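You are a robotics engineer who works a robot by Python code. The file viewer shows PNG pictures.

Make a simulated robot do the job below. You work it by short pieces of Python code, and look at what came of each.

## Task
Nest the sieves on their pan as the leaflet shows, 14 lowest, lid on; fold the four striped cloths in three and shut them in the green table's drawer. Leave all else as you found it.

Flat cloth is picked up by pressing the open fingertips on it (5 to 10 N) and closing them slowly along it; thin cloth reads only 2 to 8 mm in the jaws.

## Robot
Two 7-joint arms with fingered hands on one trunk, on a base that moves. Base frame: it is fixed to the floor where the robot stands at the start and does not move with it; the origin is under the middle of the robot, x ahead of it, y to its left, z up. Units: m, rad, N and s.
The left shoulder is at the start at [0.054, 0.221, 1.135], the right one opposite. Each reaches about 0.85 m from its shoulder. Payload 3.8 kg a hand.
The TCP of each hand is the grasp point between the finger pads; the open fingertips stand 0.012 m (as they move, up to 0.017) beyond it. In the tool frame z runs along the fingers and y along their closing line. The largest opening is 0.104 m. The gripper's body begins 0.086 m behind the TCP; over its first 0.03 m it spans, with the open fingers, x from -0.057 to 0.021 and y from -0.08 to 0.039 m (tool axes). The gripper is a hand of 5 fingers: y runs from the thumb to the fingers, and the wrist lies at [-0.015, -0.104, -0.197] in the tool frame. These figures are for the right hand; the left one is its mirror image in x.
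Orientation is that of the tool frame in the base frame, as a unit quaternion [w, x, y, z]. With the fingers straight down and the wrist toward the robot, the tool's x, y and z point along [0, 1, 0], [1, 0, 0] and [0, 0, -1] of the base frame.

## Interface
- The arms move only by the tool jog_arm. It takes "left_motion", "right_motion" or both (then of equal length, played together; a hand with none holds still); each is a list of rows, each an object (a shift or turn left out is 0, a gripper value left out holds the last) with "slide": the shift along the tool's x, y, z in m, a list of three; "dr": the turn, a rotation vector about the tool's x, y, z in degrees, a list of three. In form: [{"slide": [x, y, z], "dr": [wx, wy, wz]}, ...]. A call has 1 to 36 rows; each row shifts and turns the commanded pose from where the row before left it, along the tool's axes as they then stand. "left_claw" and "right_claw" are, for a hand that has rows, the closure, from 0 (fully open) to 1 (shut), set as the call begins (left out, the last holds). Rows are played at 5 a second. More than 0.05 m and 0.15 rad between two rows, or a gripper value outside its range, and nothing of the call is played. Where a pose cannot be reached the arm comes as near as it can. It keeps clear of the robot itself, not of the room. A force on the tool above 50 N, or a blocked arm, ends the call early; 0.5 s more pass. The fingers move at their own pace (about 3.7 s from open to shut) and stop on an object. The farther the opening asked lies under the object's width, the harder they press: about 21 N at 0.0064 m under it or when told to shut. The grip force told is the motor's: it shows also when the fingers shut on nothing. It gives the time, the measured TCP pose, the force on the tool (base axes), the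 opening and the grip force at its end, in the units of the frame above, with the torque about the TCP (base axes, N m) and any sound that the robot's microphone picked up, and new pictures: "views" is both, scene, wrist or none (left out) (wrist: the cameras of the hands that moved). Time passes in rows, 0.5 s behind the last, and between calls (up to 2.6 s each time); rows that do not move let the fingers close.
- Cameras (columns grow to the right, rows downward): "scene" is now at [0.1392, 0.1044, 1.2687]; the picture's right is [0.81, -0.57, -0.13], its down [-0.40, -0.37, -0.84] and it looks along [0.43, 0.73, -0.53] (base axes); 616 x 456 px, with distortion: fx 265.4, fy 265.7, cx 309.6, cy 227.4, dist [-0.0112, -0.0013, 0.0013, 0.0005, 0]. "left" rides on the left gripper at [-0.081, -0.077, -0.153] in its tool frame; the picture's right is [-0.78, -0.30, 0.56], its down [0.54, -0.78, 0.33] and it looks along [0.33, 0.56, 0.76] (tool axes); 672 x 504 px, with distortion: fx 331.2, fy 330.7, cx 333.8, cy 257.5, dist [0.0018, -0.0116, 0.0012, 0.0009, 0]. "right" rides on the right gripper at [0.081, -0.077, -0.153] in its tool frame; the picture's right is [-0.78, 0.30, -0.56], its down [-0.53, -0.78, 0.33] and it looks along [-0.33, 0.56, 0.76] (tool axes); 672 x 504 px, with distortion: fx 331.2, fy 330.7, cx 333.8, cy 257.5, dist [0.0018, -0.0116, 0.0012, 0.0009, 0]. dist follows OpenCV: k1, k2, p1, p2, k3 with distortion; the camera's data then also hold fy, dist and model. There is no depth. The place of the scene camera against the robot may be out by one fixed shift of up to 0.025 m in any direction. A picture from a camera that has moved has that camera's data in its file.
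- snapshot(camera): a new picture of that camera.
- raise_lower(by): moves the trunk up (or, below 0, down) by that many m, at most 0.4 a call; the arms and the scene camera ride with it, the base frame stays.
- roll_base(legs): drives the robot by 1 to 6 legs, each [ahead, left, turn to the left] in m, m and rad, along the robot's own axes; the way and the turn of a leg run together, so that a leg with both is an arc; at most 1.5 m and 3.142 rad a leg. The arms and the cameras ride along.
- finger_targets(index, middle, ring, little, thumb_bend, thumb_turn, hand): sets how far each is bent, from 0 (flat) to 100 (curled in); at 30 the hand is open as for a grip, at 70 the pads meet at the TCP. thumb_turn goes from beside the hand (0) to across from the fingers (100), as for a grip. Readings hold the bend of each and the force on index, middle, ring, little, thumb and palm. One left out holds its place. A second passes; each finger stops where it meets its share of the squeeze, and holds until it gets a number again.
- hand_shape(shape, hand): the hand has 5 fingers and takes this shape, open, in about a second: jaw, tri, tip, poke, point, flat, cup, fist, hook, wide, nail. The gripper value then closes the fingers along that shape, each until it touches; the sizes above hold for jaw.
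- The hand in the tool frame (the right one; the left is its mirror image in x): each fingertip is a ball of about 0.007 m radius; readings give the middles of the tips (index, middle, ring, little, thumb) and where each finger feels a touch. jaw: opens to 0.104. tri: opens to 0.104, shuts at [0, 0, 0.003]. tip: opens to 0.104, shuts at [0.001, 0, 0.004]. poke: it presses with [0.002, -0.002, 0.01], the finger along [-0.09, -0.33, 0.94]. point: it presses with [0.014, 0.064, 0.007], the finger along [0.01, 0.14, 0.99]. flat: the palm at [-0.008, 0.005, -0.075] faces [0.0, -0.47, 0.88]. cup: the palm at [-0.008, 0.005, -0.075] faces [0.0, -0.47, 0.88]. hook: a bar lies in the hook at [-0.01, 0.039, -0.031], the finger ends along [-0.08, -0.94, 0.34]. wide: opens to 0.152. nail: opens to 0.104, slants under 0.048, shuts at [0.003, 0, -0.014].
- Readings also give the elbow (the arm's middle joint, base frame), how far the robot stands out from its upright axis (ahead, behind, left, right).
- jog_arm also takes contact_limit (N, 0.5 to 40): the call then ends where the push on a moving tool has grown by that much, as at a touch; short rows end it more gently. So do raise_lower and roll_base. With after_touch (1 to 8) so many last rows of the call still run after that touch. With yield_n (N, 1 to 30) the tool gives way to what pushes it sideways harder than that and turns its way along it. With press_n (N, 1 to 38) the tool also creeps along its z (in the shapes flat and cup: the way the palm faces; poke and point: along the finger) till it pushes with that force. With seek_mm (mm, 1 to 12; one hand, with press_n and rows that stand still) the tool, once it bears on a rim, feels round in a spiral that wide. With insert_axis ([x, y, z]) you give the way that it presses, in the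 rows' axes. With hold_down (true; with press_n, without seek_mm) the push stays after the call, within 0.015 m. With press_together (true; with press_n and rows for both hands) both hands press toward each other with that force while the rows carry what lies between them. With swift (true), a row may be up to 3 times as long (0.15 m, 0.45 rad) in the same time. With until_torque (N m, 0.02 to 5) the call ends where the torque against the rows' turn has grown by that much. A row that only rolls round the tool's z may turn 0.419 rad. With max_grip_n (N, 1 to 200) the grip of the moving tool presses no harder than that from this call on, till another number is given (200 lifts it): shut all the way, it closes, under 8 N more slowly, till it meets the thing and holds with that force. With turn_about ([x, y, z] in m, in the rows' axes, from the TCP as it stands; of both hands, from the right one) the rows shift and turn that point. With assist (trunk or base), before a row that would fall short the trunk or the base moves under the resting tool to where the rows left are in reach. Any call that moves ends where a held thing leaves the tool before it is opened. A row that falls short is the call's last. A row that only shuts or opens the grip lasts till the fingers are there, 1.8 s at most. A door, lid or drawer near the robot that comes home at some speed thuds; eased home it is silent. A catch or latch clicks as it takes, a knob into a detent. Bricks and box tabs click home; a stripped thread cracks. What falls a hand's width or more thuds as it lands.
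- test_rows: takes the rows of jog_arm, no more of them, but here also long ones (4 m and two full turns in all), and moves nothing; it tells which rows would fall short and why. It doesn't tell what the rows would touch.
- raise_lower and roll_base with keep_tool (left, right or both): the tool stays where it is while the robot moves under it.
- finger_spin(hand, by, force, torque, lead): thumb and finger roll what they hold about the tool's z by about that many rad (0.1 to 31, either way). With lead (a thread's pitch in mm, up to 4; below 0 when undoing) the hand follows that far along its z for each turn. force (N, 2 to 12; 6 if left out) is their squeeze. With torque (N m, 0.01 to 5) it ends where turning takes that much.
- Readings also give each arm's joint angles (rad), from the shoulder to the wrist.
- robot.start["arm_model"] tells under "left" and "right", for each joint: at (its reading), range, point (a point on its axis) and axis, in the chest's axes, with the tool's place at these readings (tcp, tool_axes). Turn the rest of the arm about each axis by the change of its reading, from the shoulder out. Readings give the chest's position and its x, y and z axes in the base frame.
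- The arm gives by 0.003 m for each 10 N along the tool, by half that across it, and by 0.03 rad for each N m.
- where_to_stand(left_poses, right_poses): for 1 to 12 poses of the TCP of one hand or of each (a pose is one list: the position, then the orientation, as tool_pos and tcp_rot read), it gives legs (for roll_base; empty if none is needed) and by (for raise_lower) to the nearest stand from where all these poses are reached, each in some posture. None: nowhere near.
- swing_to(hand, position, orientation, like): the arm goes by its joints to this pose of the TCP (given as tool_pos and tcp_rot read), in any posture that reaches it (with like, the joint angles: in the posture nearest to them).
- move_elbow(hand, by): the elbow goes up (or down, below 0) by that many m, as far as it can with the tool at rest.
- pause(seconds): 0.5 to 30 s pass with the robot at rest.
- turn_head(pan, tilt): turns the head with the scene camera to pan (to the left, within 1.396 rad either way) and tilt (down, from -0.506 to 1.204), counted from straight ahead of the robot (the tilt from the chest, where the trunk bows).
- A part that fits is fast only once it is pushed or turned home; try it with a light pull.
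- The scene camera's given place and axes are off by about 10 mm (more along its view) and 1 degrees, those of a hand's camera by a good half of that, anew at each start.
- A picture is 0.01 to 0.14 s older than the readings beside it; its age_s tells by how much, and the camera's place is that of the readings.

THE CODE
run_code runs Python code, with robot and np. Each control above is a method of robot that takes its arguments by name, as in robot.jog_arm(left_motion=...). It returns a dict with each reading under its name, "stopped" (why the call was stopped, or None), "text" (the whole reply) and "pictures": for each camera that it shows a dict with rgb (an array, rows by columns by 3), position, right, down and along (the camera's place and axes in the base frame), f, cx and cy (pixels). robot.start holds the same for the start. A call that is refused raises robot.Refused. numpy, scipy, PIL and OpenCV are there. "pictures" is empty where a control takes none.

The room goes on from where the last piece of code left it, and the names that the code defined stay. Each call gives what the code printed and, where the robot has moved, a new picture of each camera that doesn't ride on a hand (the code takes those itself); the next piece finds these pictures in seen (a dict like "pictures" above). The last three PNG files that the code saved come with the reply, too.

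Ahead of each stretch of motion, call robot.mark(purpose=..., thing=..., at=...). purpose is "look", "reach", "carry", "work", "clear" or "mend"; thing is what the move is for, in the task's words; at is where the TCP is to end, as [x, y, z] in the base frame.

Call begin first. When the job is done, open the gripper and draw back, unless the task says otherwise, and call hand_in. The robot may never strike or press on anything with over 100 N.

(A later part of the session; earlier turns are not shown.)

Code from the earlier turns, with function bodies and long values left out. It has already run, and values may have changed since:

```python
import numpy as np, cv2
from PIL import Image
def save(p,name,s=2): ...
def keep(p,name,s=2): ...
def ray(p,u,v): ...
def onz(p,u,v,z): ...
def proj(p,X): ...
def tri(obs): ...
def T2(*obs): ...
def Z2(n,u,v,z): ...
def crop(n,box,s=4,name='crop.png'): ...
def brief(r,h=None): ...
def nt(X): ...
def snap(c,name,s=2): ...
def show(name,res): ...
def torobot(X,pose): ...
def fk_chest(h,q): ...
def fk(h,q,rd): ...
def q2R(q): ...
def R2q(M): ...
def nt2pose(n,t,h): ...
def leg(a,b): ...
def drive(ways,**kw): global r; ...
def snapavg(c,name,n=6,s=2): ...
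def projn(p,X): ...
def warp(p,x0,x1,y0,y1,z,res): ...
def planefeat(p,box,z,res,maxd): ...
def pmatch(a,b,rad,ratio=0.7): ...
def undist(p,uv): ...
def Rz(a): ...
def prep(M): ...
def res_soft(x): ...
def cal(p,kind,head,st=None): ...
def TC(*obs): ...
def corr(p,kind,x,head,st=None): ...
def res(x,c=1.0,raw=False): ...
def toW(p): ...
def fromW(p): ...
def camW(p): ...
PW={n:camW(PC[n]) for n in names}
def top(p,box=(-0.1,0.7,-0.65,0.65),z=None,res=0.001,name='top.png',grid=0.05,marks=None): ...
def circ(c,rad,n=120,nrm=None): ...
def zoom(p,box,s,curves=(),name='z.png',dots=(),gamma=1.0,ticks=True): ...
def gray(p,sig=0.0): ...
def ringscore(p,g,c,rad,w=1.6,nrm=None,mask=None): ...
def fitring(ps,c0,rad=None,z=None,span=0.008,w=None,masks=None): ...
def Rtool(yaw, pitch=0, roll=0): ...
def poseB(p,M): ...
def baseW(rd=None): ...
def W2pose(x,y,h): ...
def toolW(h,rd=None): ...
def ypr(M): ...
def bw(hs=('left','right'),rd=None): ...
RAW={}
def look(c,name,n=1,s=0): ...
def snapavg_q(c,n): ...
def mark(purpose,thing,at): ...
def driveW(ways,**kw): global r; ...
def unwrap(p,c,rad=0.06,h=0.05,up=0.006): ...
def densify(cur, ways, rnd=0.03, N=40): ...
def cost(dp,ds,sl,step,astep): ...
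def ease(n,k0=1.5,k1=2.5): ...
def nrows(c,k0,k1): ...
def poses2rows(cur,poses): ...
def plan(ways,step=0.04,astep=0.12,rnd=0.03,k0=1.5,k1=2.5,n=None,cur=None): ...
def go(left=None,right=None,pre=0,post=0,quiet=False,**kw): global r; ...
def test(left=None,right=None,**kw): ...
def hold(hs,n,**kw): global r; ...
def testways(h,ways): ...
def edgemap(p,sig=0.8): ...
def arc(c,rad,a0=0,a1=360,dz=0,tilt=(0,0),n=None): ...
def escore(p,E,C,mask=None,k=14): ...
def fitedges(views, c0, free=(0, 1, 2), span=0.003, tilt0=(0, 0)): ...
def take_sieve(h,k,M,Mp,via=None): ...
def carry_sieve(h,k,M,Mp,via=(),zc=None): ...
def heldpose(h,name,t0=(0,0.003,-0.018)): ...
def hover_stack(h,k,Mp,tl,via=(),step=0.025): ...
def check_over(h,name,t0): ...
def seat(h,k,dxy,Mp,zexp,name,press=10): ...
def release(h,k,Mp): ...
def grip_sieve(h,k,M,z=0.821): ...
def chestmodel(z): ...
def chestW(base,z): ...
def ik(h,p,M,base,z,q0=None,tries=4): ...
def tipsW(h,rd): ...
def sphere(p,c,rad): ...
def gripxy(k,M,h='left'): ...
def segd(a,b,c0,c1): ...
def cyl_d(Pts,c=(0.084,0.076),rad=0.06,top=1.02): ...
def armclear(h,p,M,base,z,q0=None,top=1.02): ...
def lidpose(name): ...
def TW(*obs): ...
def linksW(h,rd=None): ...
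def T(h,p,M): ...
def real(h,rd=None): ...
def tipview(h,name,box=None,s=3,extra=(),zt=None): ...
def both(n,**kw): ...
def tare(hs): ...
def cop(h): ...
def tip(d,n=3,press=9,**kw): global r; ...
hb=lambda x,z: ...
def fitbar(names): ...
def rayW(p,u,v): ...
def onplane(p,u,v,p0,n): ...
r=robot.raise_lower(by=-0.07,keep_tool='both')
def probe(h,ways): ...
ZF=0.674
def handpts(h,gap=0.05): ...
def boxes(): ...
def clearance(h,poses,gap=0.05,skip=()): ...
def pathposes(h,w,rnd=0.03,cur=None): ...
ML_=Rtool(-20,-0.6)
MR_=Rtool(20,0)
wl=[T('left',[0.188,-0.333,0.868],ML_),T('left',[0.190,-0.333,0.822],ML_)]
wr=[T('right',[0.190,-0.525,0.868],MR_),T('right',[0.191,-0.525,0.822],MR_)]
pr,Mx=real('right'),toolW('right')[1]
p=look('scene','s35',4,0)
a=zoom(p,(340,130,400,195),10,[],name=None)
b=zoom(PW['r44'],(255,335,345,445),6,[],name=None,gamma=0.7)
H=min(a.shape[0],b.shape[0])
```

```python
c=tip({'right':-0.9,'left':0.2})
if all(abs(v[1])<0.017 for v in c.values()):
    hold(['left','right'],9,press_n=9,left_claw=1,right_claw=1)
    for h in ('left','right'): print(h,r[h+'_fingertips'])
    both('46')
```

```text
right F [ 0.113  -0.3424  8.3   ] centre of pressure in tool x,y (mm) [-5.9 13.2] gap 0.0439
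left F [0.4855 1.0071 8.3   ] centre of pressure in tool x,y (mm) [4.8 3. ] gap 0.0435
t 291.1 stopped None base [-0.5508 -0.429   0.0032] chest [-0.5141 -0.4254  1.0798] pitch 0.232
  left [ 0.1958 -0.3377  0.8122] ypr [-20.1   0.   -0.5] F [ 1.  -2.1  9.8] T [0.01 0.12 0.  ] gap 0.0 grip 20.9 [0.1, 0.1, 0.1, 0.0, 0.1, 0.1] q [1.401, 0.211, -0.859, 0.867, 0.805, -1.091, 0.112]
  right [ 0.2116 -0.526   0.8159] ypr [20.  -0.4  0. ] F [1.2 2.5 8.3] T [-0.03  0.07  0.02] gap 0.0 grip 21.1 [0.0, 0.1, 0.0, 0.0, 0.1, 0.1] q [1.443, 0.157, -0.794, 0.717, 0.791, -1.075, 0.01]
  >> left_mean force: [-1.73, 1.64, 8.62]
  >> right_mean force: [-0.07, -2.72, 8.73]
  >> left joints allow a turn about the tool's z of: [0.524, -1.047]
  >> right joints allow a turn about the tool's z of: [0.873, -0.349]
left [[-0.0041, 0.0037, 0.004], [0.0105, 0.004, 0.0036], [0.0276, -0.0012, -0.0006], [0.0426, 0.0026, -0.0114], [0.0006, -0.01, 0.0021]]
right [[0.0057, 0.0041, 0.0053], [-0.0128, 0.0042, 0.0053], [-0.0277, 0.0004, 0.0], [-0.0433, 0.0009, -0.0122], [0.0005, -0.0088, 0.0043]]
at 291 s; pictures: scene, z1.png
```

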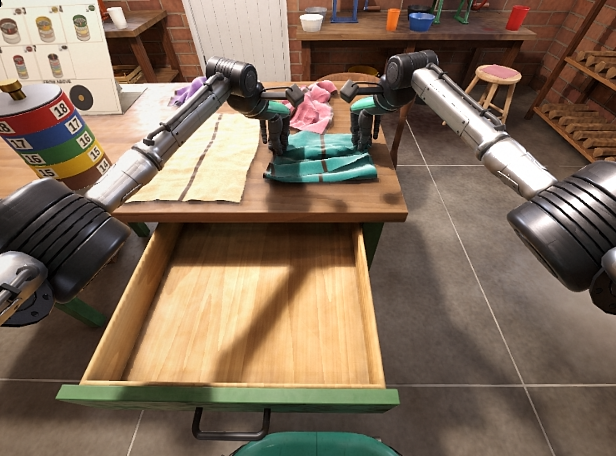

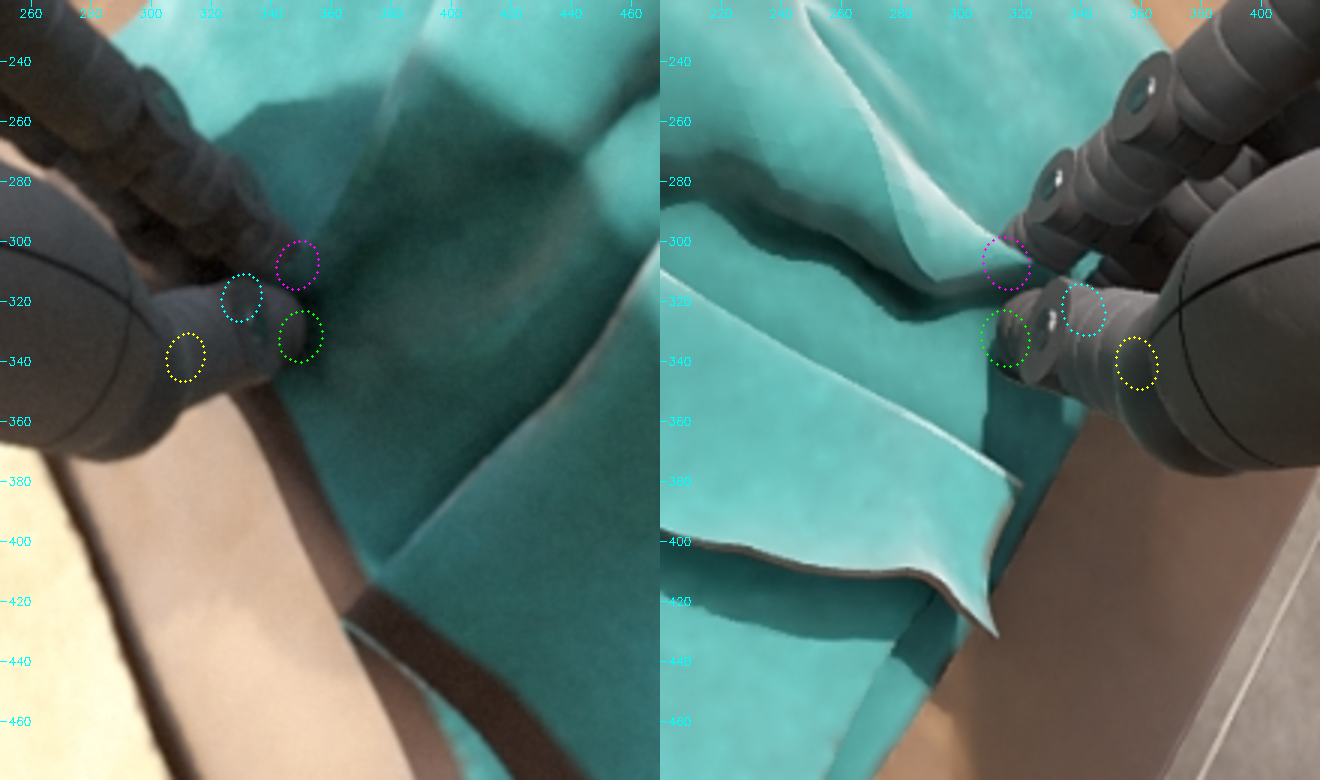

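```python
def pair(x,yc,z,half,pitch=0,yaw=20,dx=0):
    return T('left',[x-dx,yc+half,z],Rtool(-yaw,pitch)),T('right',[x+dx,yc-half,z],Rtool(yaw,pitch))
def pairways(pts,half,yaw=20):
    P=[pair(p[0],p[1],p[2],half,p[3] if len(p)>3 else 0,yaw) for p in pts]
    return dict(left=[a for a,b in P],right=[b for a,b in P])
print(real('left'),real('right'))
half=0.094; yc=-0.428
W_=pairways([(0.17,yc,0.87,0),(0.13,yc,0.96,8),(0.11,yc,1.065,20)],half)
test(**W_,step=0.03)
for b,z in (((-0.62,-0.32,0),1.08),((-0.60,-0.32,0),1.08),((-0.55,-0.42,0),1.16)):
    print(b,z,[ik('left',[x,-0.216,zz],Rtool(-20,pt),b,z)[:2] for x,zz,pt in ((-0.157,0.93,0),(-0.035,0.8,0),(-0.16,0.69,20))])
```

```text
[ 0.1969 -0.3349  0.8182] [ 0.2069 -0.5219  0.8169]
11 rows: every row is in reach
left fingertips at the last pose, as now bent (base frame): [[0.732, 0.972, 1.05], [0.731, 0.958, 1.05], [0.735, 0.939, 1.052], [0.735, 0.925, 1.065], [0.745, 0.966, 1.046]]
right fingertips at the last pose, as now bent (base frame): [[0.682, 1.142, 1.054], [0.671, 1.158, 1.054], [0.667, 1.173, 1.057], [0.66, 1.187, 1.069], [0.689, 1.154, 1.051]]
(-0.62, -0.32, 0) 1.08 [(0.0, array([ 0.89,  0.44, -0.42,  2.31,  0.66, -1.96,  0.49])), (0.0, array([ 0.81,  0.4 , -0.52,  1.82,  0.5 , -1.47,  0.28])), (0.0, array([ 0.03,  0.61, -0.47,  2.21, -0.  , -0.78,  0.51]))]
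(-0.6, -0.32, 0) 1.08 [(0.0, array([ 0.88,  0.48, -0.43,  2.38,  0.7 , -1.97,  0.56])), (0.0, array([ 0.76,  0.43, -0.51,  1.9 ,  0.5 , -1.49,  0.3 ])), (0.0, array([-0.03,  0.65, -0.48,  2.26, -0.06, -0.77,  0.57]))]
(-0.55, -0.42, 0) 1.16 [(0.29, array([ 0.18,  0.71,  0.  ,  2.48,  0.78, -1.64,  0.29])), (0.0, array([ 0.37,  0.67, -0.36,  1.92,  0.63, -1.2 ,  0.17])), (0.0, array([-0.41,  0.7 , -0.21,  2.06,  0.15, -0.35,  0.37]))]
at 291 s; pictures: scene
```

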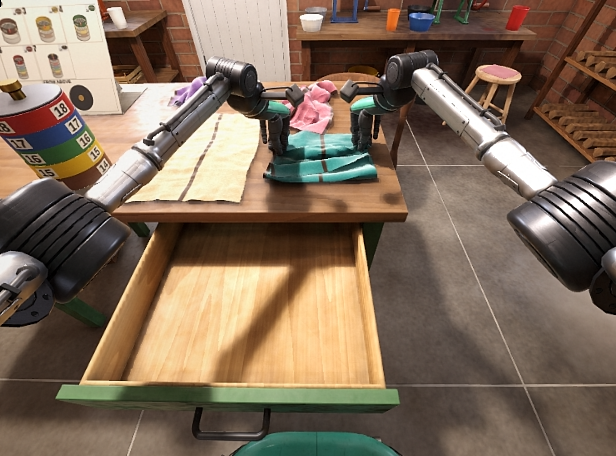

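```python
half=0.093
W_=pairways([(0.175,yc,0.865,0),(0.135,yc,0.96,8),(0.11,yc,1.065,20)],half)
mark('carry','the teal striped cloth',[-0.157,-0.31,0.69])
go(**W_,step=0.025,k0=3,k1=3)
for h in ('left','right'): print(h,r[h+'_fingertips'])
p=look('scene','s36',3,2)
a=look('left','l47',2,0); b=look('right','r47',2,0)
Image.fromarray(np.hstack([RAW['l47'][0]['rgb'],RAW['r47'][0]['rgb']]).astype(np.uint8)).save('z1.png')
```

```text
t 294.4 stopped None base [-0.5508 -0.429   0.0032] chest [-0.5118 -0.4255  1.0794] pitch 0.235
  left [ 0.1129 -0.3385  1.0522] ypr [-19.9  19.6   0.3] F [ 0.7 -0.5 -0.2] T [0.04 0.08 0.01] gap 0.0 grip 20.8 [0.1, 0.0, 0.1, 0.0, 0.0, 0.1] q [1.45, 0.487, -0.688, 1.669, 0.766, -1.395, 0.426]
  right [ 0.1163 -0.5269  1.0575] ypr [19.8 19.7  0.2] F [-0.3 -0.7  0.3] T [0.08 0.01 0.07] gap 0.0 grip 21.6 [0.0, 0.0, 0.0, 0.0, 0.1, 0.0] q [1.424, 0.485, -0.621, 1.66, 0.766, -1.408, 0.375]
  >> left joints allow a turn about the tool's z of: [1.745, -1.222]
  >> right joints allow a turn about the tool's z of: [1.222, -1.745]
left [[-0.0041, 0.0037, 0.004], [0.0105, 0.004, 0.0036], [0.0276, -0.0012, -0.0006], [0.0426, 0.0026, -0.0114], [0.0002, -0.009, 0.0035]]
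right [[0.0057, 0.0041, 0.0053], [-0.0128, 0.0042, 0.0053], [-0.0277, 0.0004, 0.0], [-0.0433, 0.0009, -0.0122], [0.0005, -0.0088, 0.0043]]
at 295 s; pictures: scene, s36.png, z1.png
```

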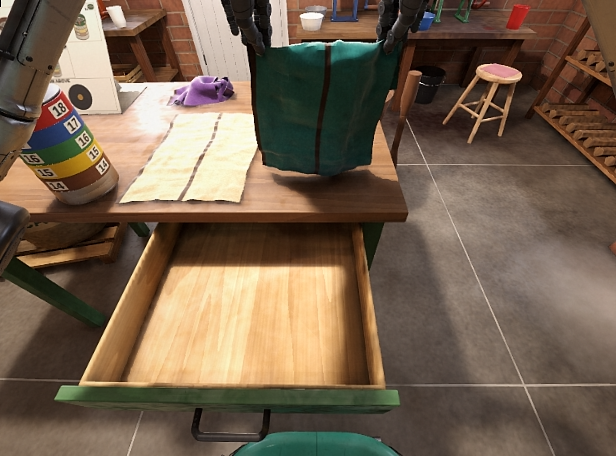

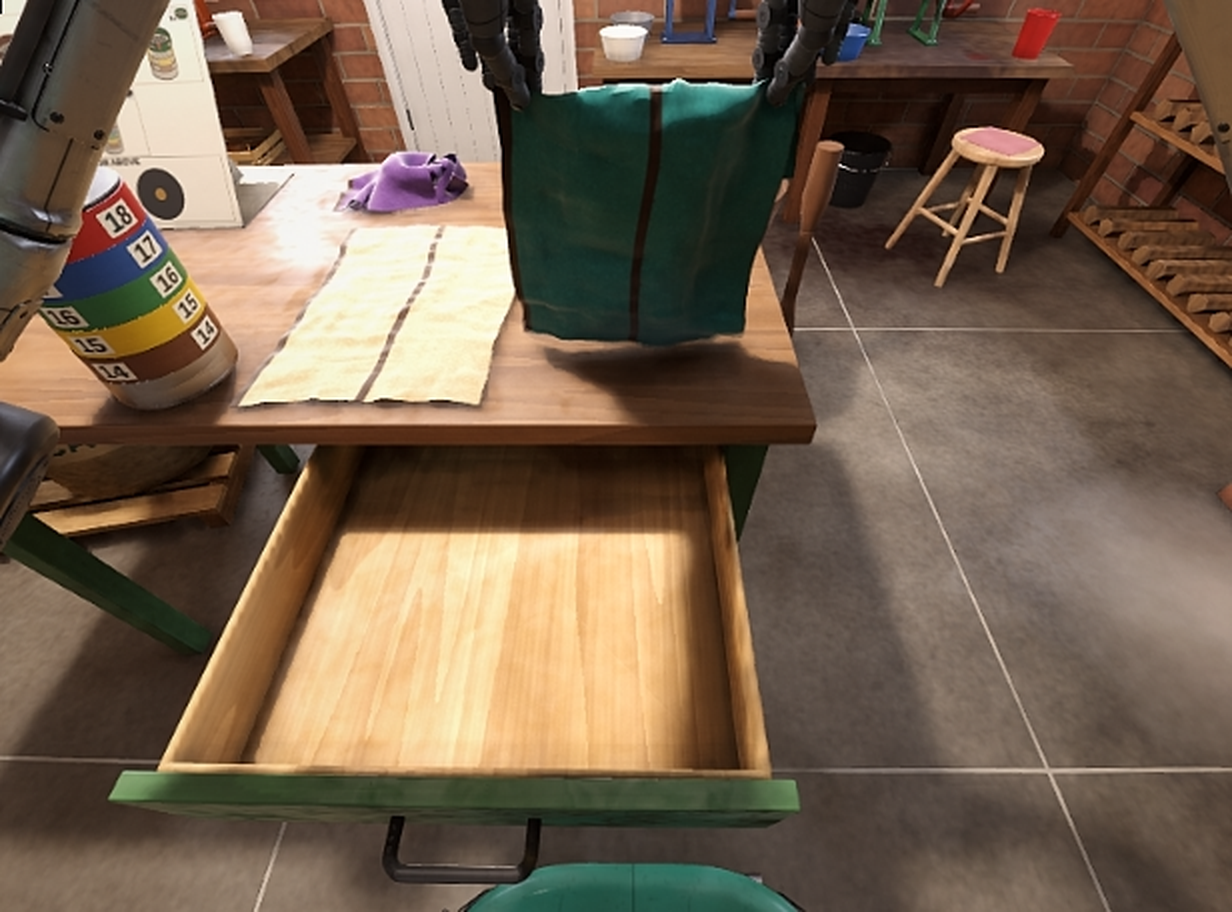

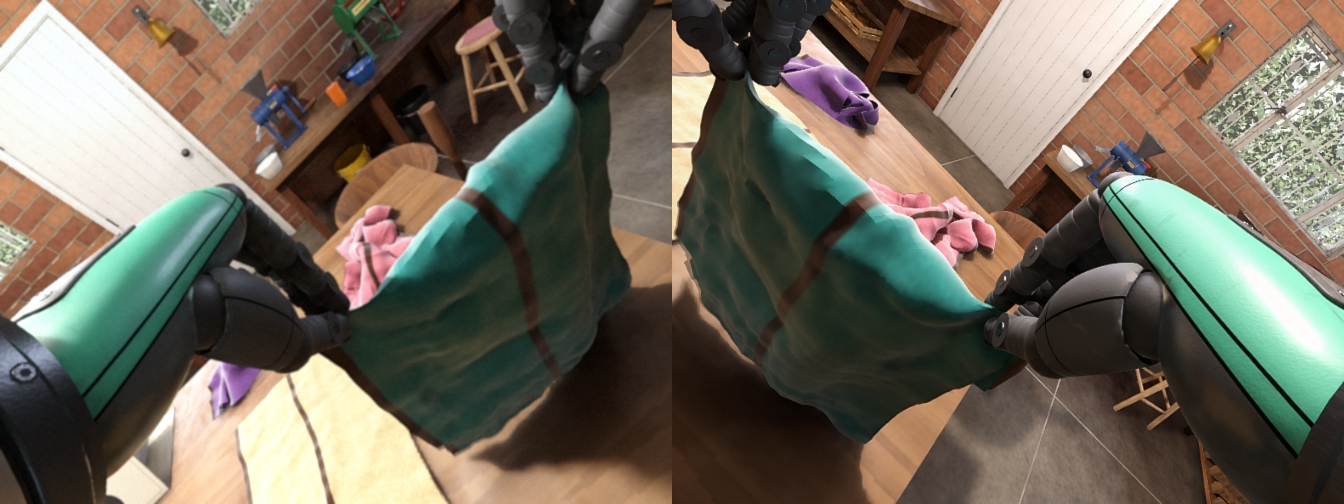

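```python
print(TW(('s36',263,165),('l47',455,452)))
print(TW(('s36',371.5,166.5),('r47',196,443)))
print(TW(('s36',317,171),('l47',558,378),('r47',85,366)))
print('short side corner',TW(('s36',394,90),('r47',310,391)))
print('apex mid',TW(('l47',468,193),('r47',196,197)))
print(real('left'),real('right'))
```

```text
(array([ 0.1198, -0.3012,  0.8254]), [0.0022, 0.0022])
(array([ 0.1237, -0.5413,  0.818 ]), [0.0011, 0.0011])
(array([ 0.107 , -0.4195,  0.8184]), [0.0023, 0.0021, 0.0011])
short side corner (array([ 0.1287, -0.5569,  0.9797]), [0.0013, 0.0013])
apex mid (array([ 0.0995, -0.4326,  1.0581]), [0.0006, 0.0006])
[ 0.112  -0.335   1.0579] [ 0.1115 -0.5228  1.0575]
at 295 s; pictures: none, as the robot has not moved
```

```python
driveW([(-0.62,-0.315,0)]); bw(['left','right'])
yc=-0.305; x0=-0.153; Lh=0.24
W_=pairways([(-0.05,yc,1.05,20),(-0.13,yc,1.0,18),(x0-0.018,yc,ZF+Lh+0.022,15)],half)
test(**W_,step=0.025)
go(**W_,step=0.025,k0=3,k1=4,post=2)
p=look('scene','s37',3,2)
a=look('left','l48',2,0); b=look('right','r48',2,0)
Image.fromarray(np.hstack([RAW['l48'][0]['rgb'],RAW['r48'][0]['rgb']]).astype(np.uint8)).save('z1.png')
```

```text
t 298.4 stopped None base [-0.6191 -0.3141 -0.0028] chest [-0.581  -0.313   1.0792] pitch 0.235
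  left [ 0.0449 -0.2278  1.0516] ypr [-20.   19.4   0.3] F [ 0.6 -0.5 -0.1] T [0.05 0.08 0.01] gap 0.0 grip 21.1 [0.1, 0.0, 0.0, 0.0, 0.0, 0.1] q [1.449, 0.485, -0.688, 1.665, 0.766, -1.391, 0.424]
  right [ 0.0473 -0.4156  1.0567] ypr [19.7 19.6  0.3] F [ 0.1 -0.8 -0.2] T [ 0.09 -0.    0.09] gap 0.0 grip 21.3 [0.0, 0.0, 0.0, 0.0, 0.0, 0.0] q [1.424, 0.485, -0.621, 1.658, 0.766, -1.408, 0.375]
13 rows: left hand would fall short: row 12, 13 (row 12: joint 4 at its end (1 is at the shoulder); short by 0.009 m and 0.0 rad; the last pose is in reach with the trunk moved by 0.05 m; with assist the robot looks for a place from which the rows are in reach)
left fingertips at the last pose, as now bent (base frame): [[1.039, 0.929, 0.928], [1.038, 0.915, 0.928], [1.043, 0.897, 0.93], [1.042, 0.883, 0.943], [1.052, 0.923, 0.925]]
right fingertips at the last pose, as now bent (base frame): [[0.988, 1.096, 0.932], [0.977, 1.111, 0.932], [0.973, 1.127, 0.936], [0.966, 1.14, 0.948], [0.995, 1.108, 0.93]]
t 301.4 stopped None base [-0.6191 -0.3141 -0.0028] chest [-0.5815 -0.3128  1.0794] pitch 0.234
  left [-0.1614 -0.2152  0.9426] ypr [-19.9  15.4  -0. ] F [ 0.7 -0.5  0. ] T [0.06 0.11 0.01] gap 0.0 grip 21.0 [0.1, 0.1, 0.0, 0.1, 0.1, 0.1] q [0.963, 0.866, -0.602, 2.51, 0.717, -1.527, 0.803]
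  right [-0.1641 -0.4024  0.9397] ypr [20.  15.4 -0.2] F [ 0.2 -0.7  0. ] T [0.08 0.04 0.1 ] gap 0.0 grip 21.2 [0.0, 0.0, 0.0, 0.0, 0.0, 0.0] q [0.939, 0.792, -0.602, 2.512, 0.661, -1.583, 0.784]
  >> left hand out of reach, approached as far as the arm can: row 13 (row 13: joint 4 at its end (1 is at the shoulder); short by 0.012 m and 0.0 rad)
  >> left joints allow a turn about the tool's z of: [4.014, 0.0]
  >> right joints allow a turn about the tool's z of: [0.0, -4.014]
at 302 s; pictures: scene, s37.png, z1.png
```

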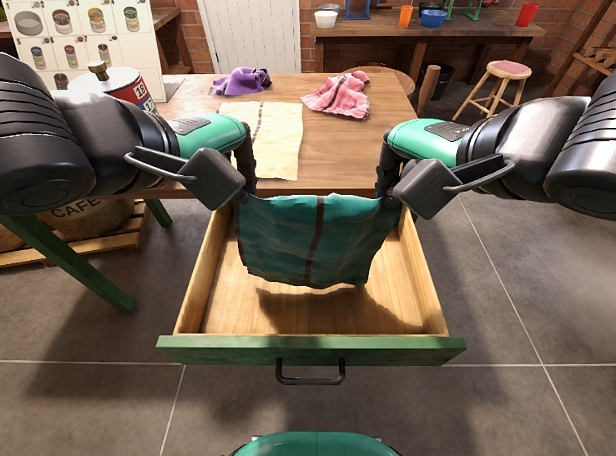

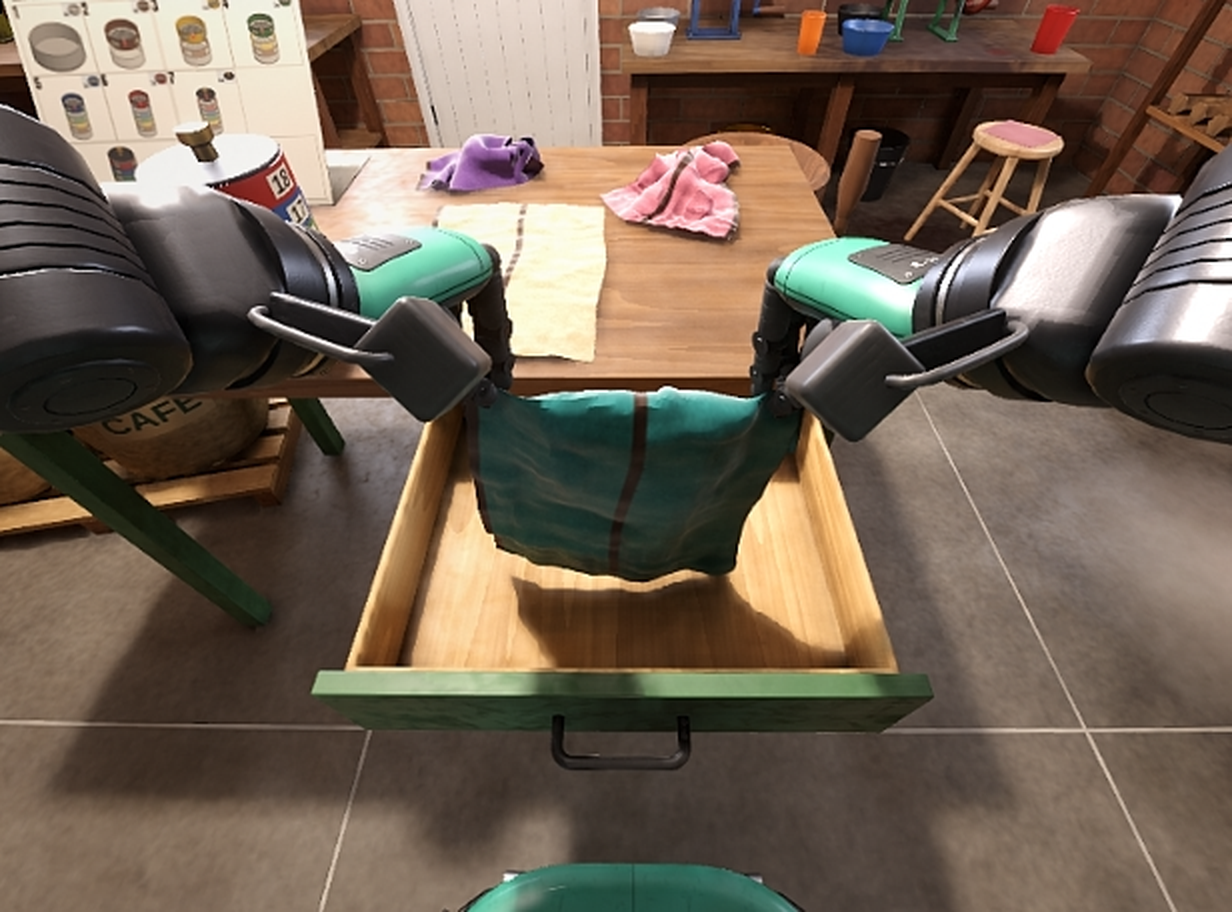

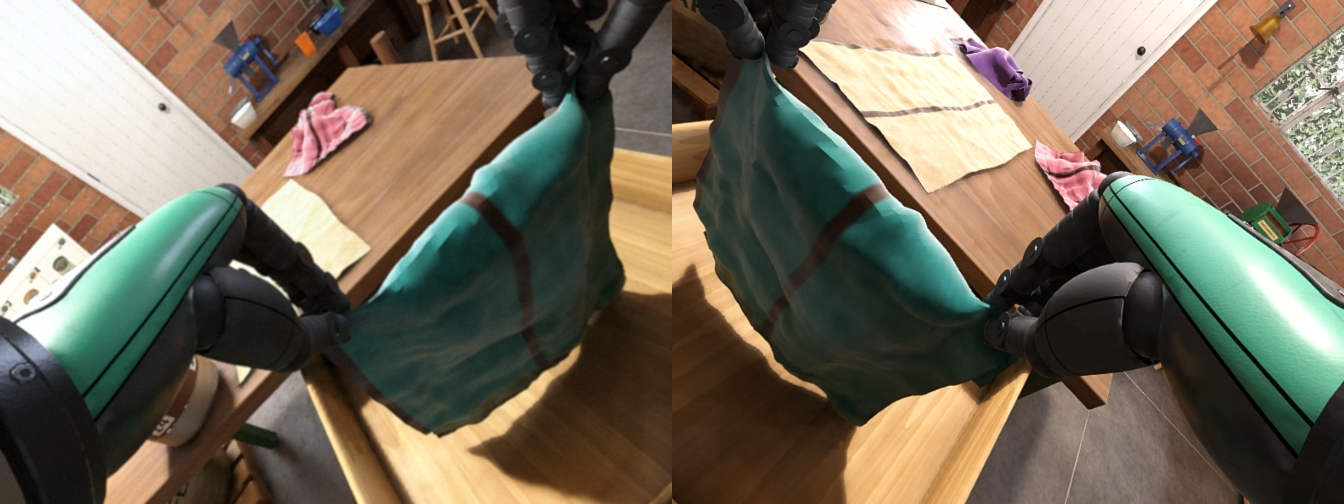

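```python
print('floor',TW(('s37',256.3,288.3),('l48',466,472),('r48',20,264)))
print('bl',TW(('s37',248,273.5),('l48',438,436)))
print('br',TW(('s37',367.5,286),('l48',622,288),('r48',190,426)))
print('bm',TW(('s37',307.5,288.5),('l48',543,371),('r48',90,334)))
print(real('left'),real('right'))
p=PW['s37']; print('front inner top',onz(p,300,334,0.76),onz(p,300,336.5,0.766),onz(p,300,347,0.766))
```

```text
floor (array([-0.1604, -0.1669,  0.6545]), [0.0112, 0.0147, 0.0047])
bl (array([-0.1232, -0.1543,  0.6584]), [0.0006, 0.0006])
br (array([-0.1479, -0.4179,  0.6517]), [0.0041, 0.0021, 0.0032])
bm (array([-0.1734, -0.2863,  0.702 ]), [0.0085, 0.0056, 0.0047])
[-0.1618 -0.2118  0.9484] [-0.1689 -0.3983  0.9398]
front inner top [-0.2885 -0.2811  0.76  ] [-0.2942 -0.2815  0.766 ] [-0.3094 -0.2819  0.766 ]
at 302 s; pictures: none, as the robot has not moved
```

```python
a=zoom(PW['s37'],(165,280,235,350),8,[],name=None); b=zoom(PW['s37'],(395,280,465,350),8,[],name=None)
c=zoom(PW['s34'],(80,330,150,400),8,[],name=None); d=zoom(PW['s34'],(330,330,400,400),8,[],name=None)
Image.fromarray(np.vstack([np.hstack([a,b]),np.hstack([c,d])])).save('z1.png')
for n in ('s34','s37'): print(PW[n]['position'])
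```

```text
[-0.3568 -0.4135  1.1837]
[-0.4257 -0.301   1.1835]
at 302 s; pictures: z1.png
```

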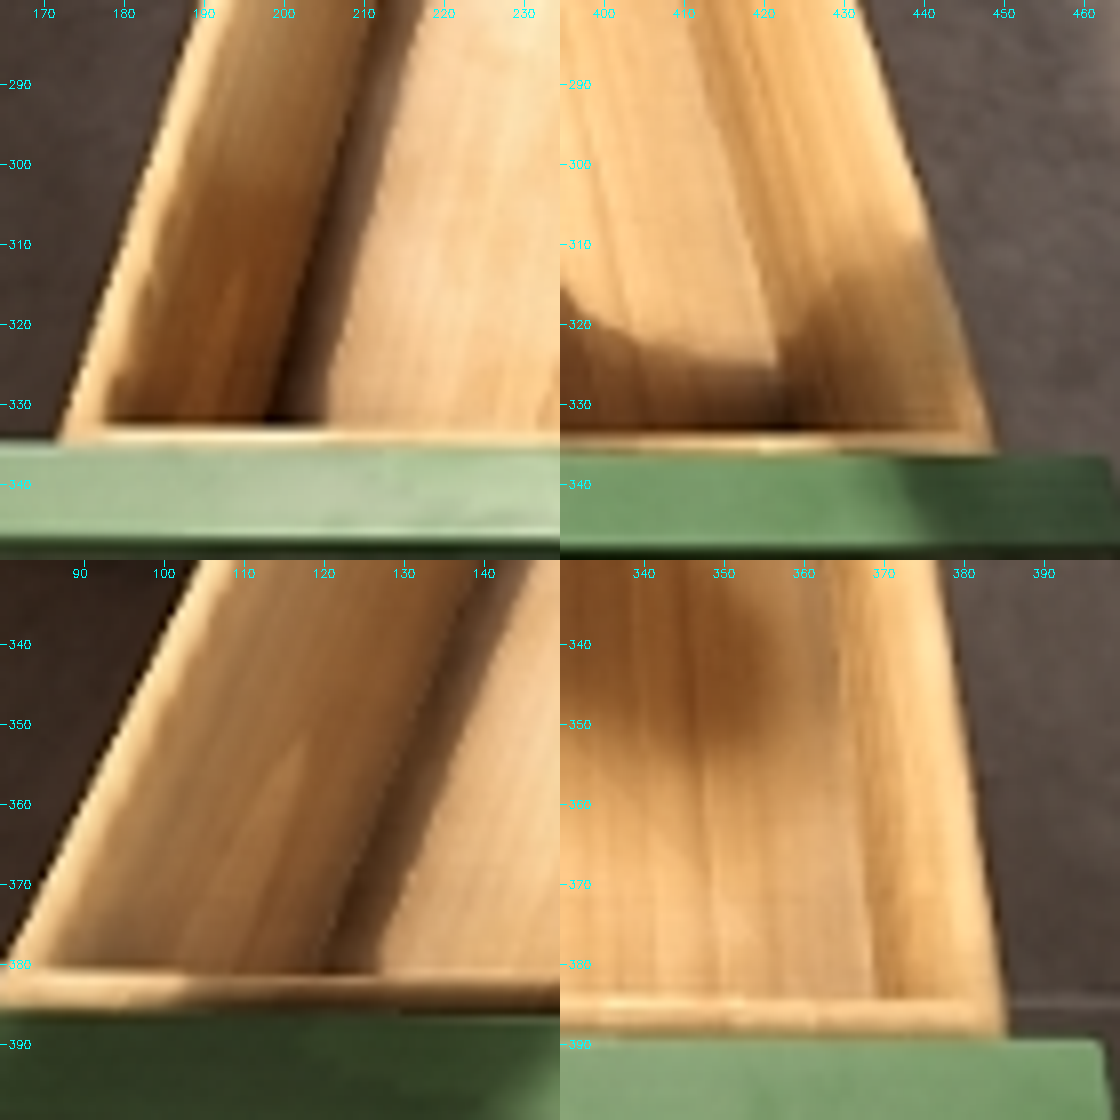

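```python
for zt in (0.75,0.755,0.76):
    print('rim',zt,[round(onz(PW['s37'],*uv,zt)[1],4) for uv in [(177.5,331),(445,332)]],[round(onz(PW['s34'],*uv,zt)[1],4) for uv in [(85.5,379),(380.5,383)]])
for zf in (0.655,0.66,0.665,0.67,0.675,0.68):
    print('foot',zf,[round(onz(PW['s37'],*uv,zf)[1],4) for uv in [(198,330),(423,330)]],[round(onz(PW['s34'],*uv,zf)[1],4) for uv in [(119.5,379),(369,383)]])
```

```text
rim 0.75 [np.float64(-0.0821), np.float64(-0.5123)] [np.float64(-0.08), np.float64(-0.5101)]
rim 0.755 [np.float64(-0.0846), np.float64(-0.5099)] [np.float64(-0.0838), np.float64(-0.509)]
rim 0.76 [np.float64(-0.0871), np.float64(-0.5074)] [np.float64(-0.0877), np.float64(-0.5079)]
foot 0.655 [np.float64(-0.0744), np.float64(-0.5168)] [np.float64(-0.0688), np.float64(-0.5112)]
foot 0.66 [np.float64(-0.0765), np.float64(-0.5148)] [np.float64(-0.0721), np.float64(-0.5103)]
foot 0.665 [np.float64(-0.0787), np.float64(-0.5127)] [np.float64(-0.0754), np.float64(-0.5094)]
foot 0.67 [np.float64(-0.0808), np.float64(-0.5107)] [np.float64(-0.0786), np.float64(-0.5085)]
foot 0.675 [np.float64(-0.083), np.float64(-0.5086)] [np.float64(-0.0819), np.float64(-0.5075)]
foot 0.68 [np.float64(-0.0851), np.float64(-0.5066)] [np.float64(-0.0851), np.float64(-0.5066)]
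at 302 s; pictures: none, as the robot has not moved
```

```python
ZF=0.68; DOPEN=0.346; x0=-0.148
def ok(o): return 'every row is in reach' in o['text']
A=[(x0,yc,ZF+0.238,14),(x0+0.114,yc,ZF+0.13,14)]; B=[(x0+0.002,yc,ZF+0.026,15)]
W_=pairways(A+B,half)
for h in W_: print(h,clearance(h,pathposes(h,W_[h],0.005),gap=0.0))
o=test(**W_,step=0.016,rnd=0.005)
if ok(o):
    mark('work','the teal striped cloth',[x0,yc,ZF+0.026])
    go(**pairways(A,half),step=0.016,k0=1.5,k1=1.5)
    p=look('scene','s38',3,0); zoom(p,(170,150,460,350),4,[],name='z2.png')
    a=look('left','l49',2,0); b=look('right','r49',2,0)
    Image.fromarray(np.hstack([RAW['l49'][0]['rgb'],RAW['r49'][0]['rgb']]).astype(np.uint8)).save('z1.png')
```

```text
left {'top': (0.012, 45, 1), 'front': (0.042, 66, 13), 'lw': (0.059, 66, 11), 'rw': (0.238, 66, 13), 'stack': np.float64(0.195)}
right {'top': (0.01, 52, 1), 'front': (0.048, 66, 13), 'lw': (0.259, 66, 13), 'rw': (0.046, 66, 11), 'stack': np.float64(0.398)}
23 rows: every row is in reach
left fingertips at the last pose, as now bent (base frame): [[1.014, 0.924, 0.698], [1.013, 0.91, 0.698], [1.017, 0.891, 0.701], [1.016, 0.877, 0.713], [1.026, 0.918, 0.696]]
right fingertips at the last pose, as now bent (base frame): [[0.965, 1.089, 0.702], [0.954, 1.104, 0.702], [0.949, 1.12, 0.706], [0.942, 1.133, 0.717], [0.972, 1.101, 0.699]]
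t 306.8 stopped None base [-0.6191 -0.3141 -0.0028] chest [-0.5813 -0.313   1.0796] pitch 0.234
  left [-0.0337 -0.2161  0.8038] ypr [-20.2  14.2  -0.1] F [ 0.6 -0.4  0.1] T [0.06 0.1  0.01] gap 0.0 grip 20.9 [0.0, 0.1, 0.1, 0.1, 0.0, 0.0] q [0.864, 0.716, -0.784, 1.977, 0.499, -1.087, 0.593]
  right [-0.0301 -0.4012  0.8095] ypr [19.9 14.   0.2] F [-0.1 -1.1 -0.1] T [ 0.13 -0.02  0.1 ] gap 0.0 grip 20.8 [0.1, 0.0, 0.1, 0.0, 0.0, 0.0] q [0.864, 0.66, -0.757, 1.962, 0.482, -1.129, 0.572]
  >> left joints allow a turn about the tool's z of: [3.491, -1.92]
  >> right joints allow a turn about the tool's z of: [1.745, -3.491]
at 307 s; pictures: scene, z2.png, z1.png
```

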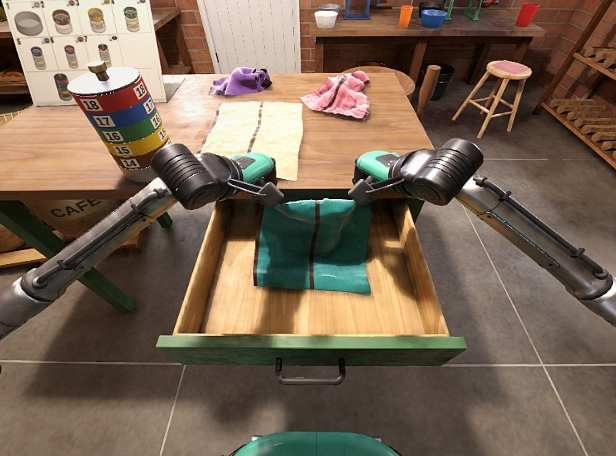

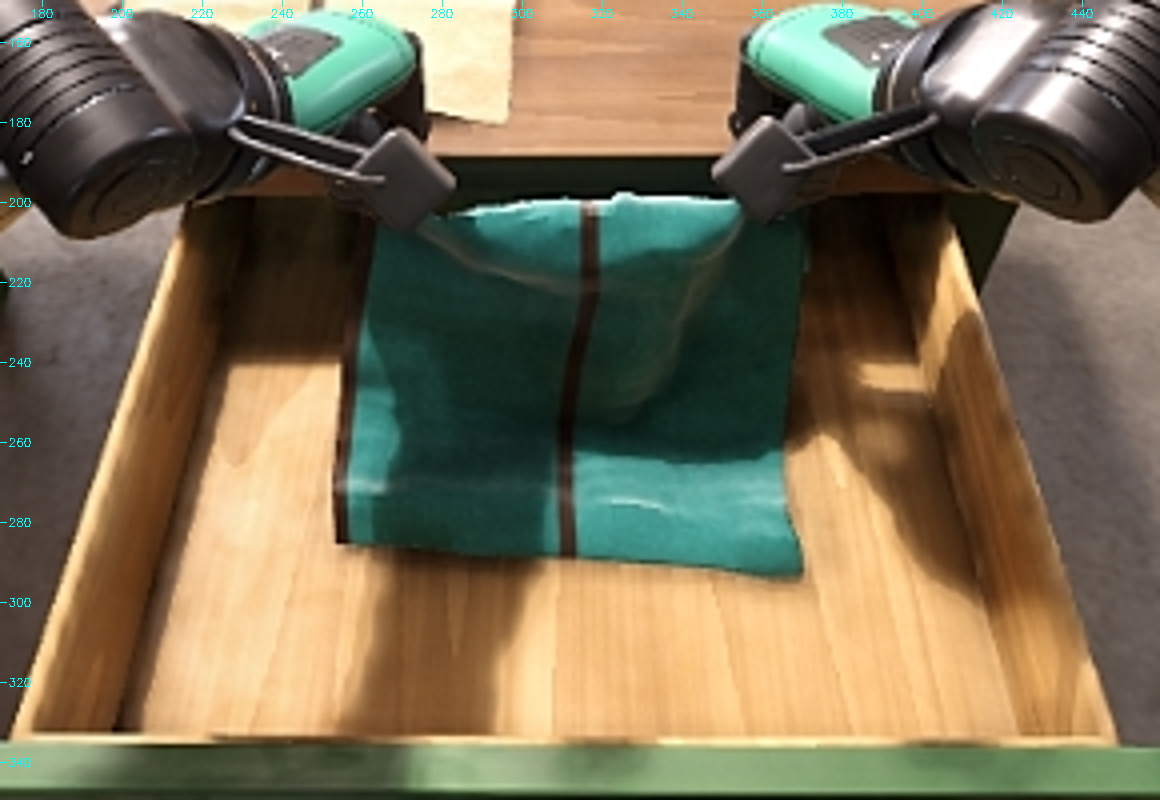

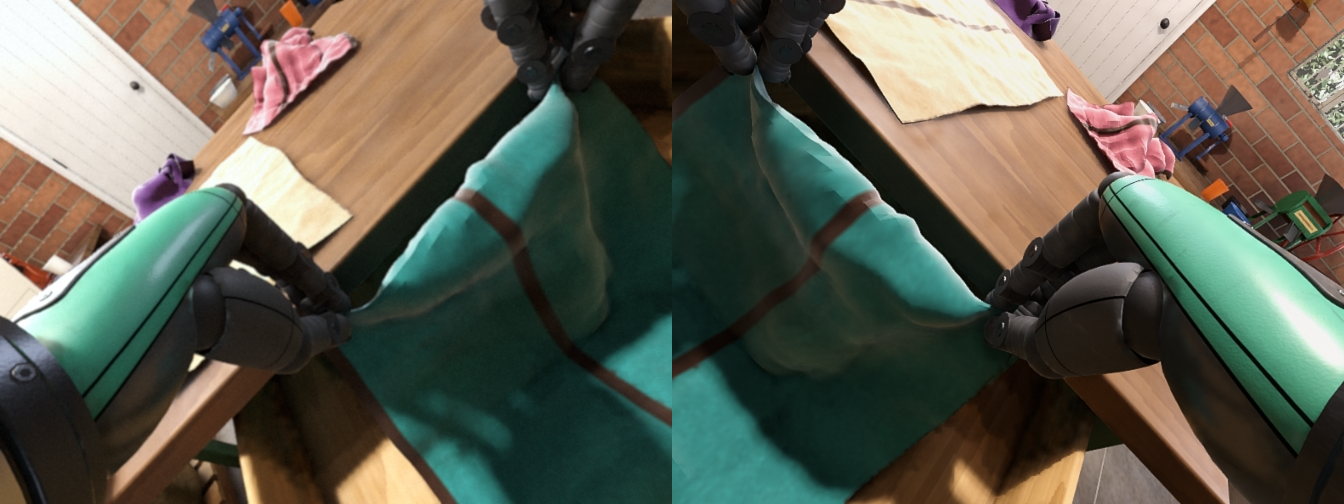

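```python
p=PW['s38']
for uv in [(253.5,285),(311.5,288.5),(370,293.5)]: print(np.round(onz(p,*uv,ZF+0.003),4))
print(real('left'),real('right'))
```

```text
[-0.1644 -0.1775  0.683 ]
[-0.172  -0.2985  0.683 ]
[-0.1829 -0.4173  0.683 ]
[-0.034  -0.2127  0.8096] [-0.035  -0.3971  0.8098]
at 307 s; pictures: none, as the robot has not moved
```

```python
a1,b1=pair(-0.060,yc+0.002,ZF+0.116,half,14); a2,b2=pair(-0.164,yc+0.005,ZF+0.027,half,15,dx=-0.005)
W_=dict(left=[a1,a2],right=[b1,b2])
for h in W_: print(h,clearance(h,pathposes(h,W_[h],0.01),gap=0.0))
if ok(test(**W_,step=0.016,rnd=0.01)):
    go(**W_,step=0.016,rnd=0.01,k0=1.5,k1=2)
    p=look('scene','s39',3,0); zoom(p,(170,150,460,350),4,[],name='z2.png')
    a=look('left','l50',2,0); b=look('right','r50',2,0)
    Image.fromarray(np.hstack([RAW['l50'][0]['rgb'],RAW['r50'][0]['rgb']]).astype(np.uint8)).save('z1.png')
```

```text
left {'top': (0.01, 0, 1), 'front': (0.032, 60, 11), 'lw': (0.053, 60, 11), 'rw': (0.242, 60, 13), 'stack': np.float64(0.195)}
right {'top': (0.009, 0, 1), 'front': (0.031, 60, 11), 'lw': (0.253, 60, 13), 'rw': (0.047, 60, 11), 'stack': np.float64(0.397)}
13 rows: every row is in reach
left fingertips at the last pose, as now bent (base frame): [[1.028, 0.921, 0.699], [1.027, 0.907, 0.699], [1.032, 0.889, 0.702], [1.031, 0.875, 0.714], [1.041, 0.915, 0.697]]
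right fingertips at the last pose, as now bent (base frame): [[0.987, 1.091, 0.703], [0.976, 1.107, 0.703], [0.971, 1.122, 0.707], [0.964, 1.135, 0.719], [0.994, 1.104, 0.7]]
t 309.8 stopped None base [-0.619  -0.3142 -0.0028] chest [-0.5812 -0.3129  1.0796] pitch 0.234
  left [-0.1589 -0.2105  0.7017] ypr [-19.8  14.7  -0. ] F [ 0.8 -0.2  0.4] T [ 0.06  0.12 -0.01] gap 0.0 grip 21.5 [0.0, 0.0, 0.0, 0.0, 0.0, 0.0] q [0.417, 0.899, -0.834, 2.243, 0.059, -0.93, 0.883]
  right [-0.1643 -0.3978  0.7071] ypr [20.4 14.6 -0.3] F [ 0.3 -0.9  0.6] T [0.09 0.05 0.09] gap 0.0 grip 20.9 [0.0, 0.0, 0.1, 0.0, 0.0, 0.1] q [0.412, 0.836, -0.834, 2.255, 0.044, -0.986, 0.841]
  >> left joints allow a turn about the tool's z of: [4.538, -1.92]
  >> right joints allow a turn about the tool's z of: [1.92, -4.712]
at 310 s; pictures: scene, z2.png, z1.png
```

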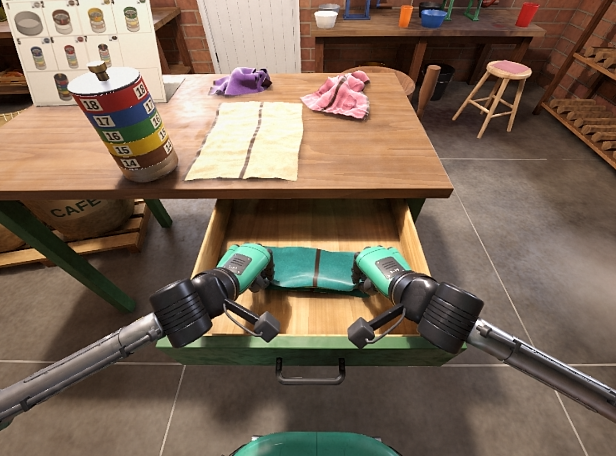

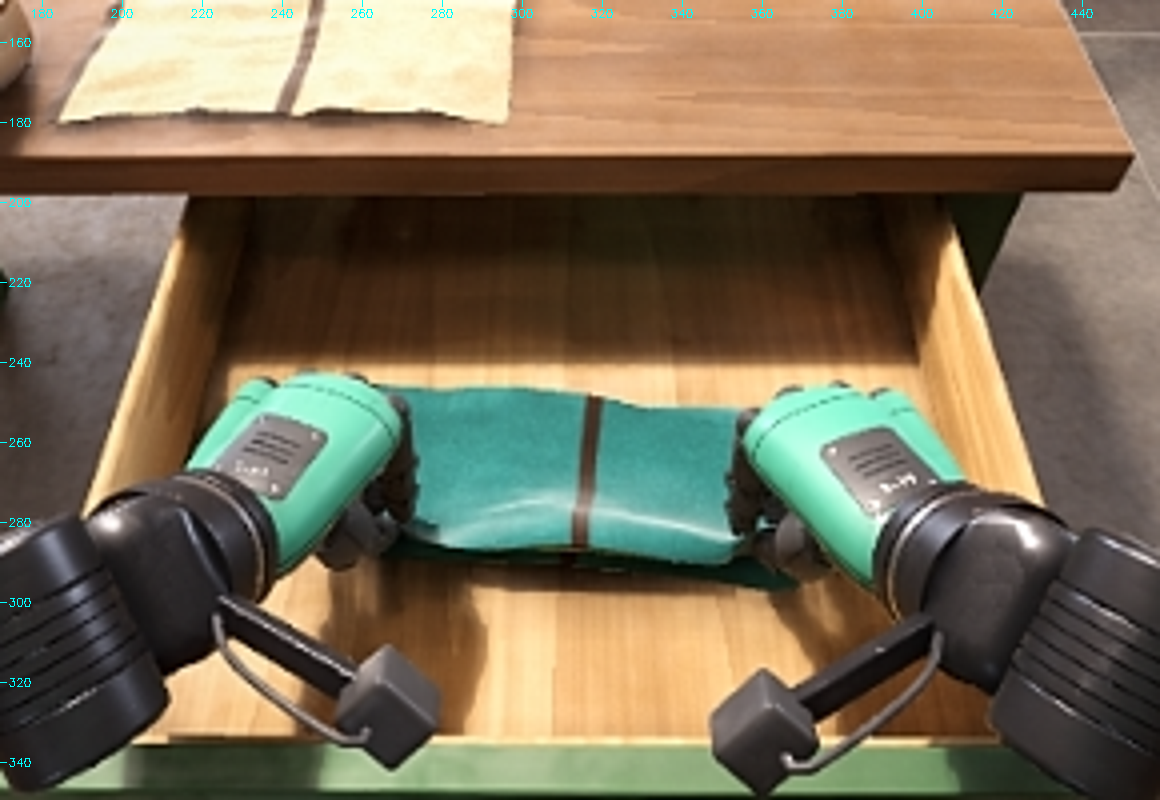

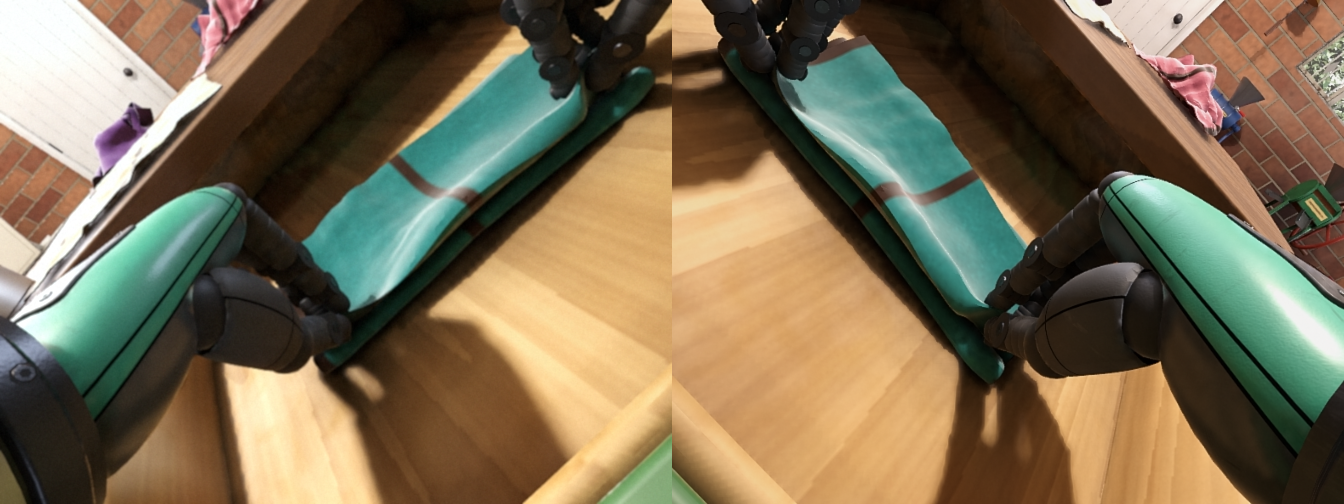

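```python
mark('clear','the teal striped cloth',[-0.16,yc,0.86])
pl,Ml=toolW('left'); pr_,Mr=toolW('right')
go(left=[(pl+[-0.007,0,0.002],Ml)],right=[(pr_+[-0.007,0,0.002],Mr)],n=4,left_claw=0.78,right_claw=0.78)
wl=[(pl+[-0.009,0,0.06],Ml),T('left',[-0.12,-0.21,0.86],Rtool(-20,8)),T('left',[-0.06,-0.19,0.90],Rtool(-20,0))]
wr=[(pr_+[-0.009,0,0.06],Mr),T('right',[-0.11,-0.37,0.86],Rtool(20,8)),T('right',[-0.02,-0.36,0.89],Rtool(20,0))]
if ok(test(left=wl,right=wr)):
    mark('reach','the cream striped cloth',[0.147,-0.24,0.815])
    go(left=wl,right=wr,left_claw=0.58,right_claw=0.58,k0=2.5)
    p=look('scene','s40',4,2)
    a=top(p,box=(-0.32,0.0,-0.55,-0.05),z=ZF+0.01,res=0.0006,name='z1.png')
    top(p,box=(-0.05,0.65,-0.62,0.12),res=0.0007,name='top.png')
```

```text
t 310.9 stopped None base [-0.6191 -0.3141 -0.0028] chest [-0.5813 -0.3129  1.0796] pitch 0.234
  left [-0.1657 -0.2102  0.7035] ypr [-19.8  14.7  -0. ] F [ 1.  -0.3  0.2] T [ 0.05  0.12 -0.02] gap 0.0248 grip 0.1 [0.0, 0.1, 0.0, 0.0, 0.0, 0.0] q [0.401, 0.911, -0.831, 2.265, 0.047, -0.939, 0.892]
  right [-0.171  -0.3978  0.7082] ypr [20.4 14.6 -0.3] F [ 0.3 -0.8  0.1] T [0.09 0.03 0.09] gap 0.0228 grip 0.0 [0.1, 0.1, 0.0, 0.0, 0.1, 0.0] q [0.394, 0.845, -0.833, 2.278, 0.03, -0.993, 0.85]
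  >> left joints allow a turn about the tool's z of: [4.712, -1.92]
  >> right joints allow a turn about the tool's z of: [1.745, -4.712]
9 rows: every row is in reach
left fingertips at the last pose, as now bent (base frame): [[0.925, 0.882, 0.891], [0.924, 0.865, 0.892], [0.923, 0.849, 0.895], [0.92, 0.834, 0.907], [0.964, 0.873, 0.892]]
right fingertips at the last pose, as now bent (base frame): [[0.842, 1.013, 0.886], [0.832, 1.026, 0.886], [0.823, 1.04, 0.89], [0.812, 1.051, 0.902], [0.87, 1.04, 0.887]]
t 313.2 stopped None base [-0.6191 -0.3141 -0.0028] chest [-0.5812 -0.3129  1.0796] pitch 0.235
  left [-0.0618 -0.1933  0.8953] ypr [-20.1  -0.2  -0. ] F [ 0.7 -0.2 -0.2] T [ 0.01  0.09 -0.02] gap 0.0442 grip 0.0 [0.0, 0.0, 0.1, 0.0, 0.0, 0.1] q [1.114, 0.674, -0.688, 1.974, 0.838, -1.555, 0.508]
  right [-0.0163 -0.3647  0.8905] ypr [19.9  0.3  0.4] F [ 0.4  0.3 -0.1] T [-0.04  0.04  0.01] gap 0.0415 grip 0.0 [0.1, 0.1, 0.1, 0.1, 0.0, 0.0] q [1.183, 0.393, -0.735, 1.726, 0.667, -1.559, 0.476]
  >> left joints allow a turn about the tool's z of: [3.142, -2.618]
  >> right joints allow a turn about the tool's z of: [2.269, -1.92]
at 313 s; pictures: scene, s40.png, z1.png, top.png
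```

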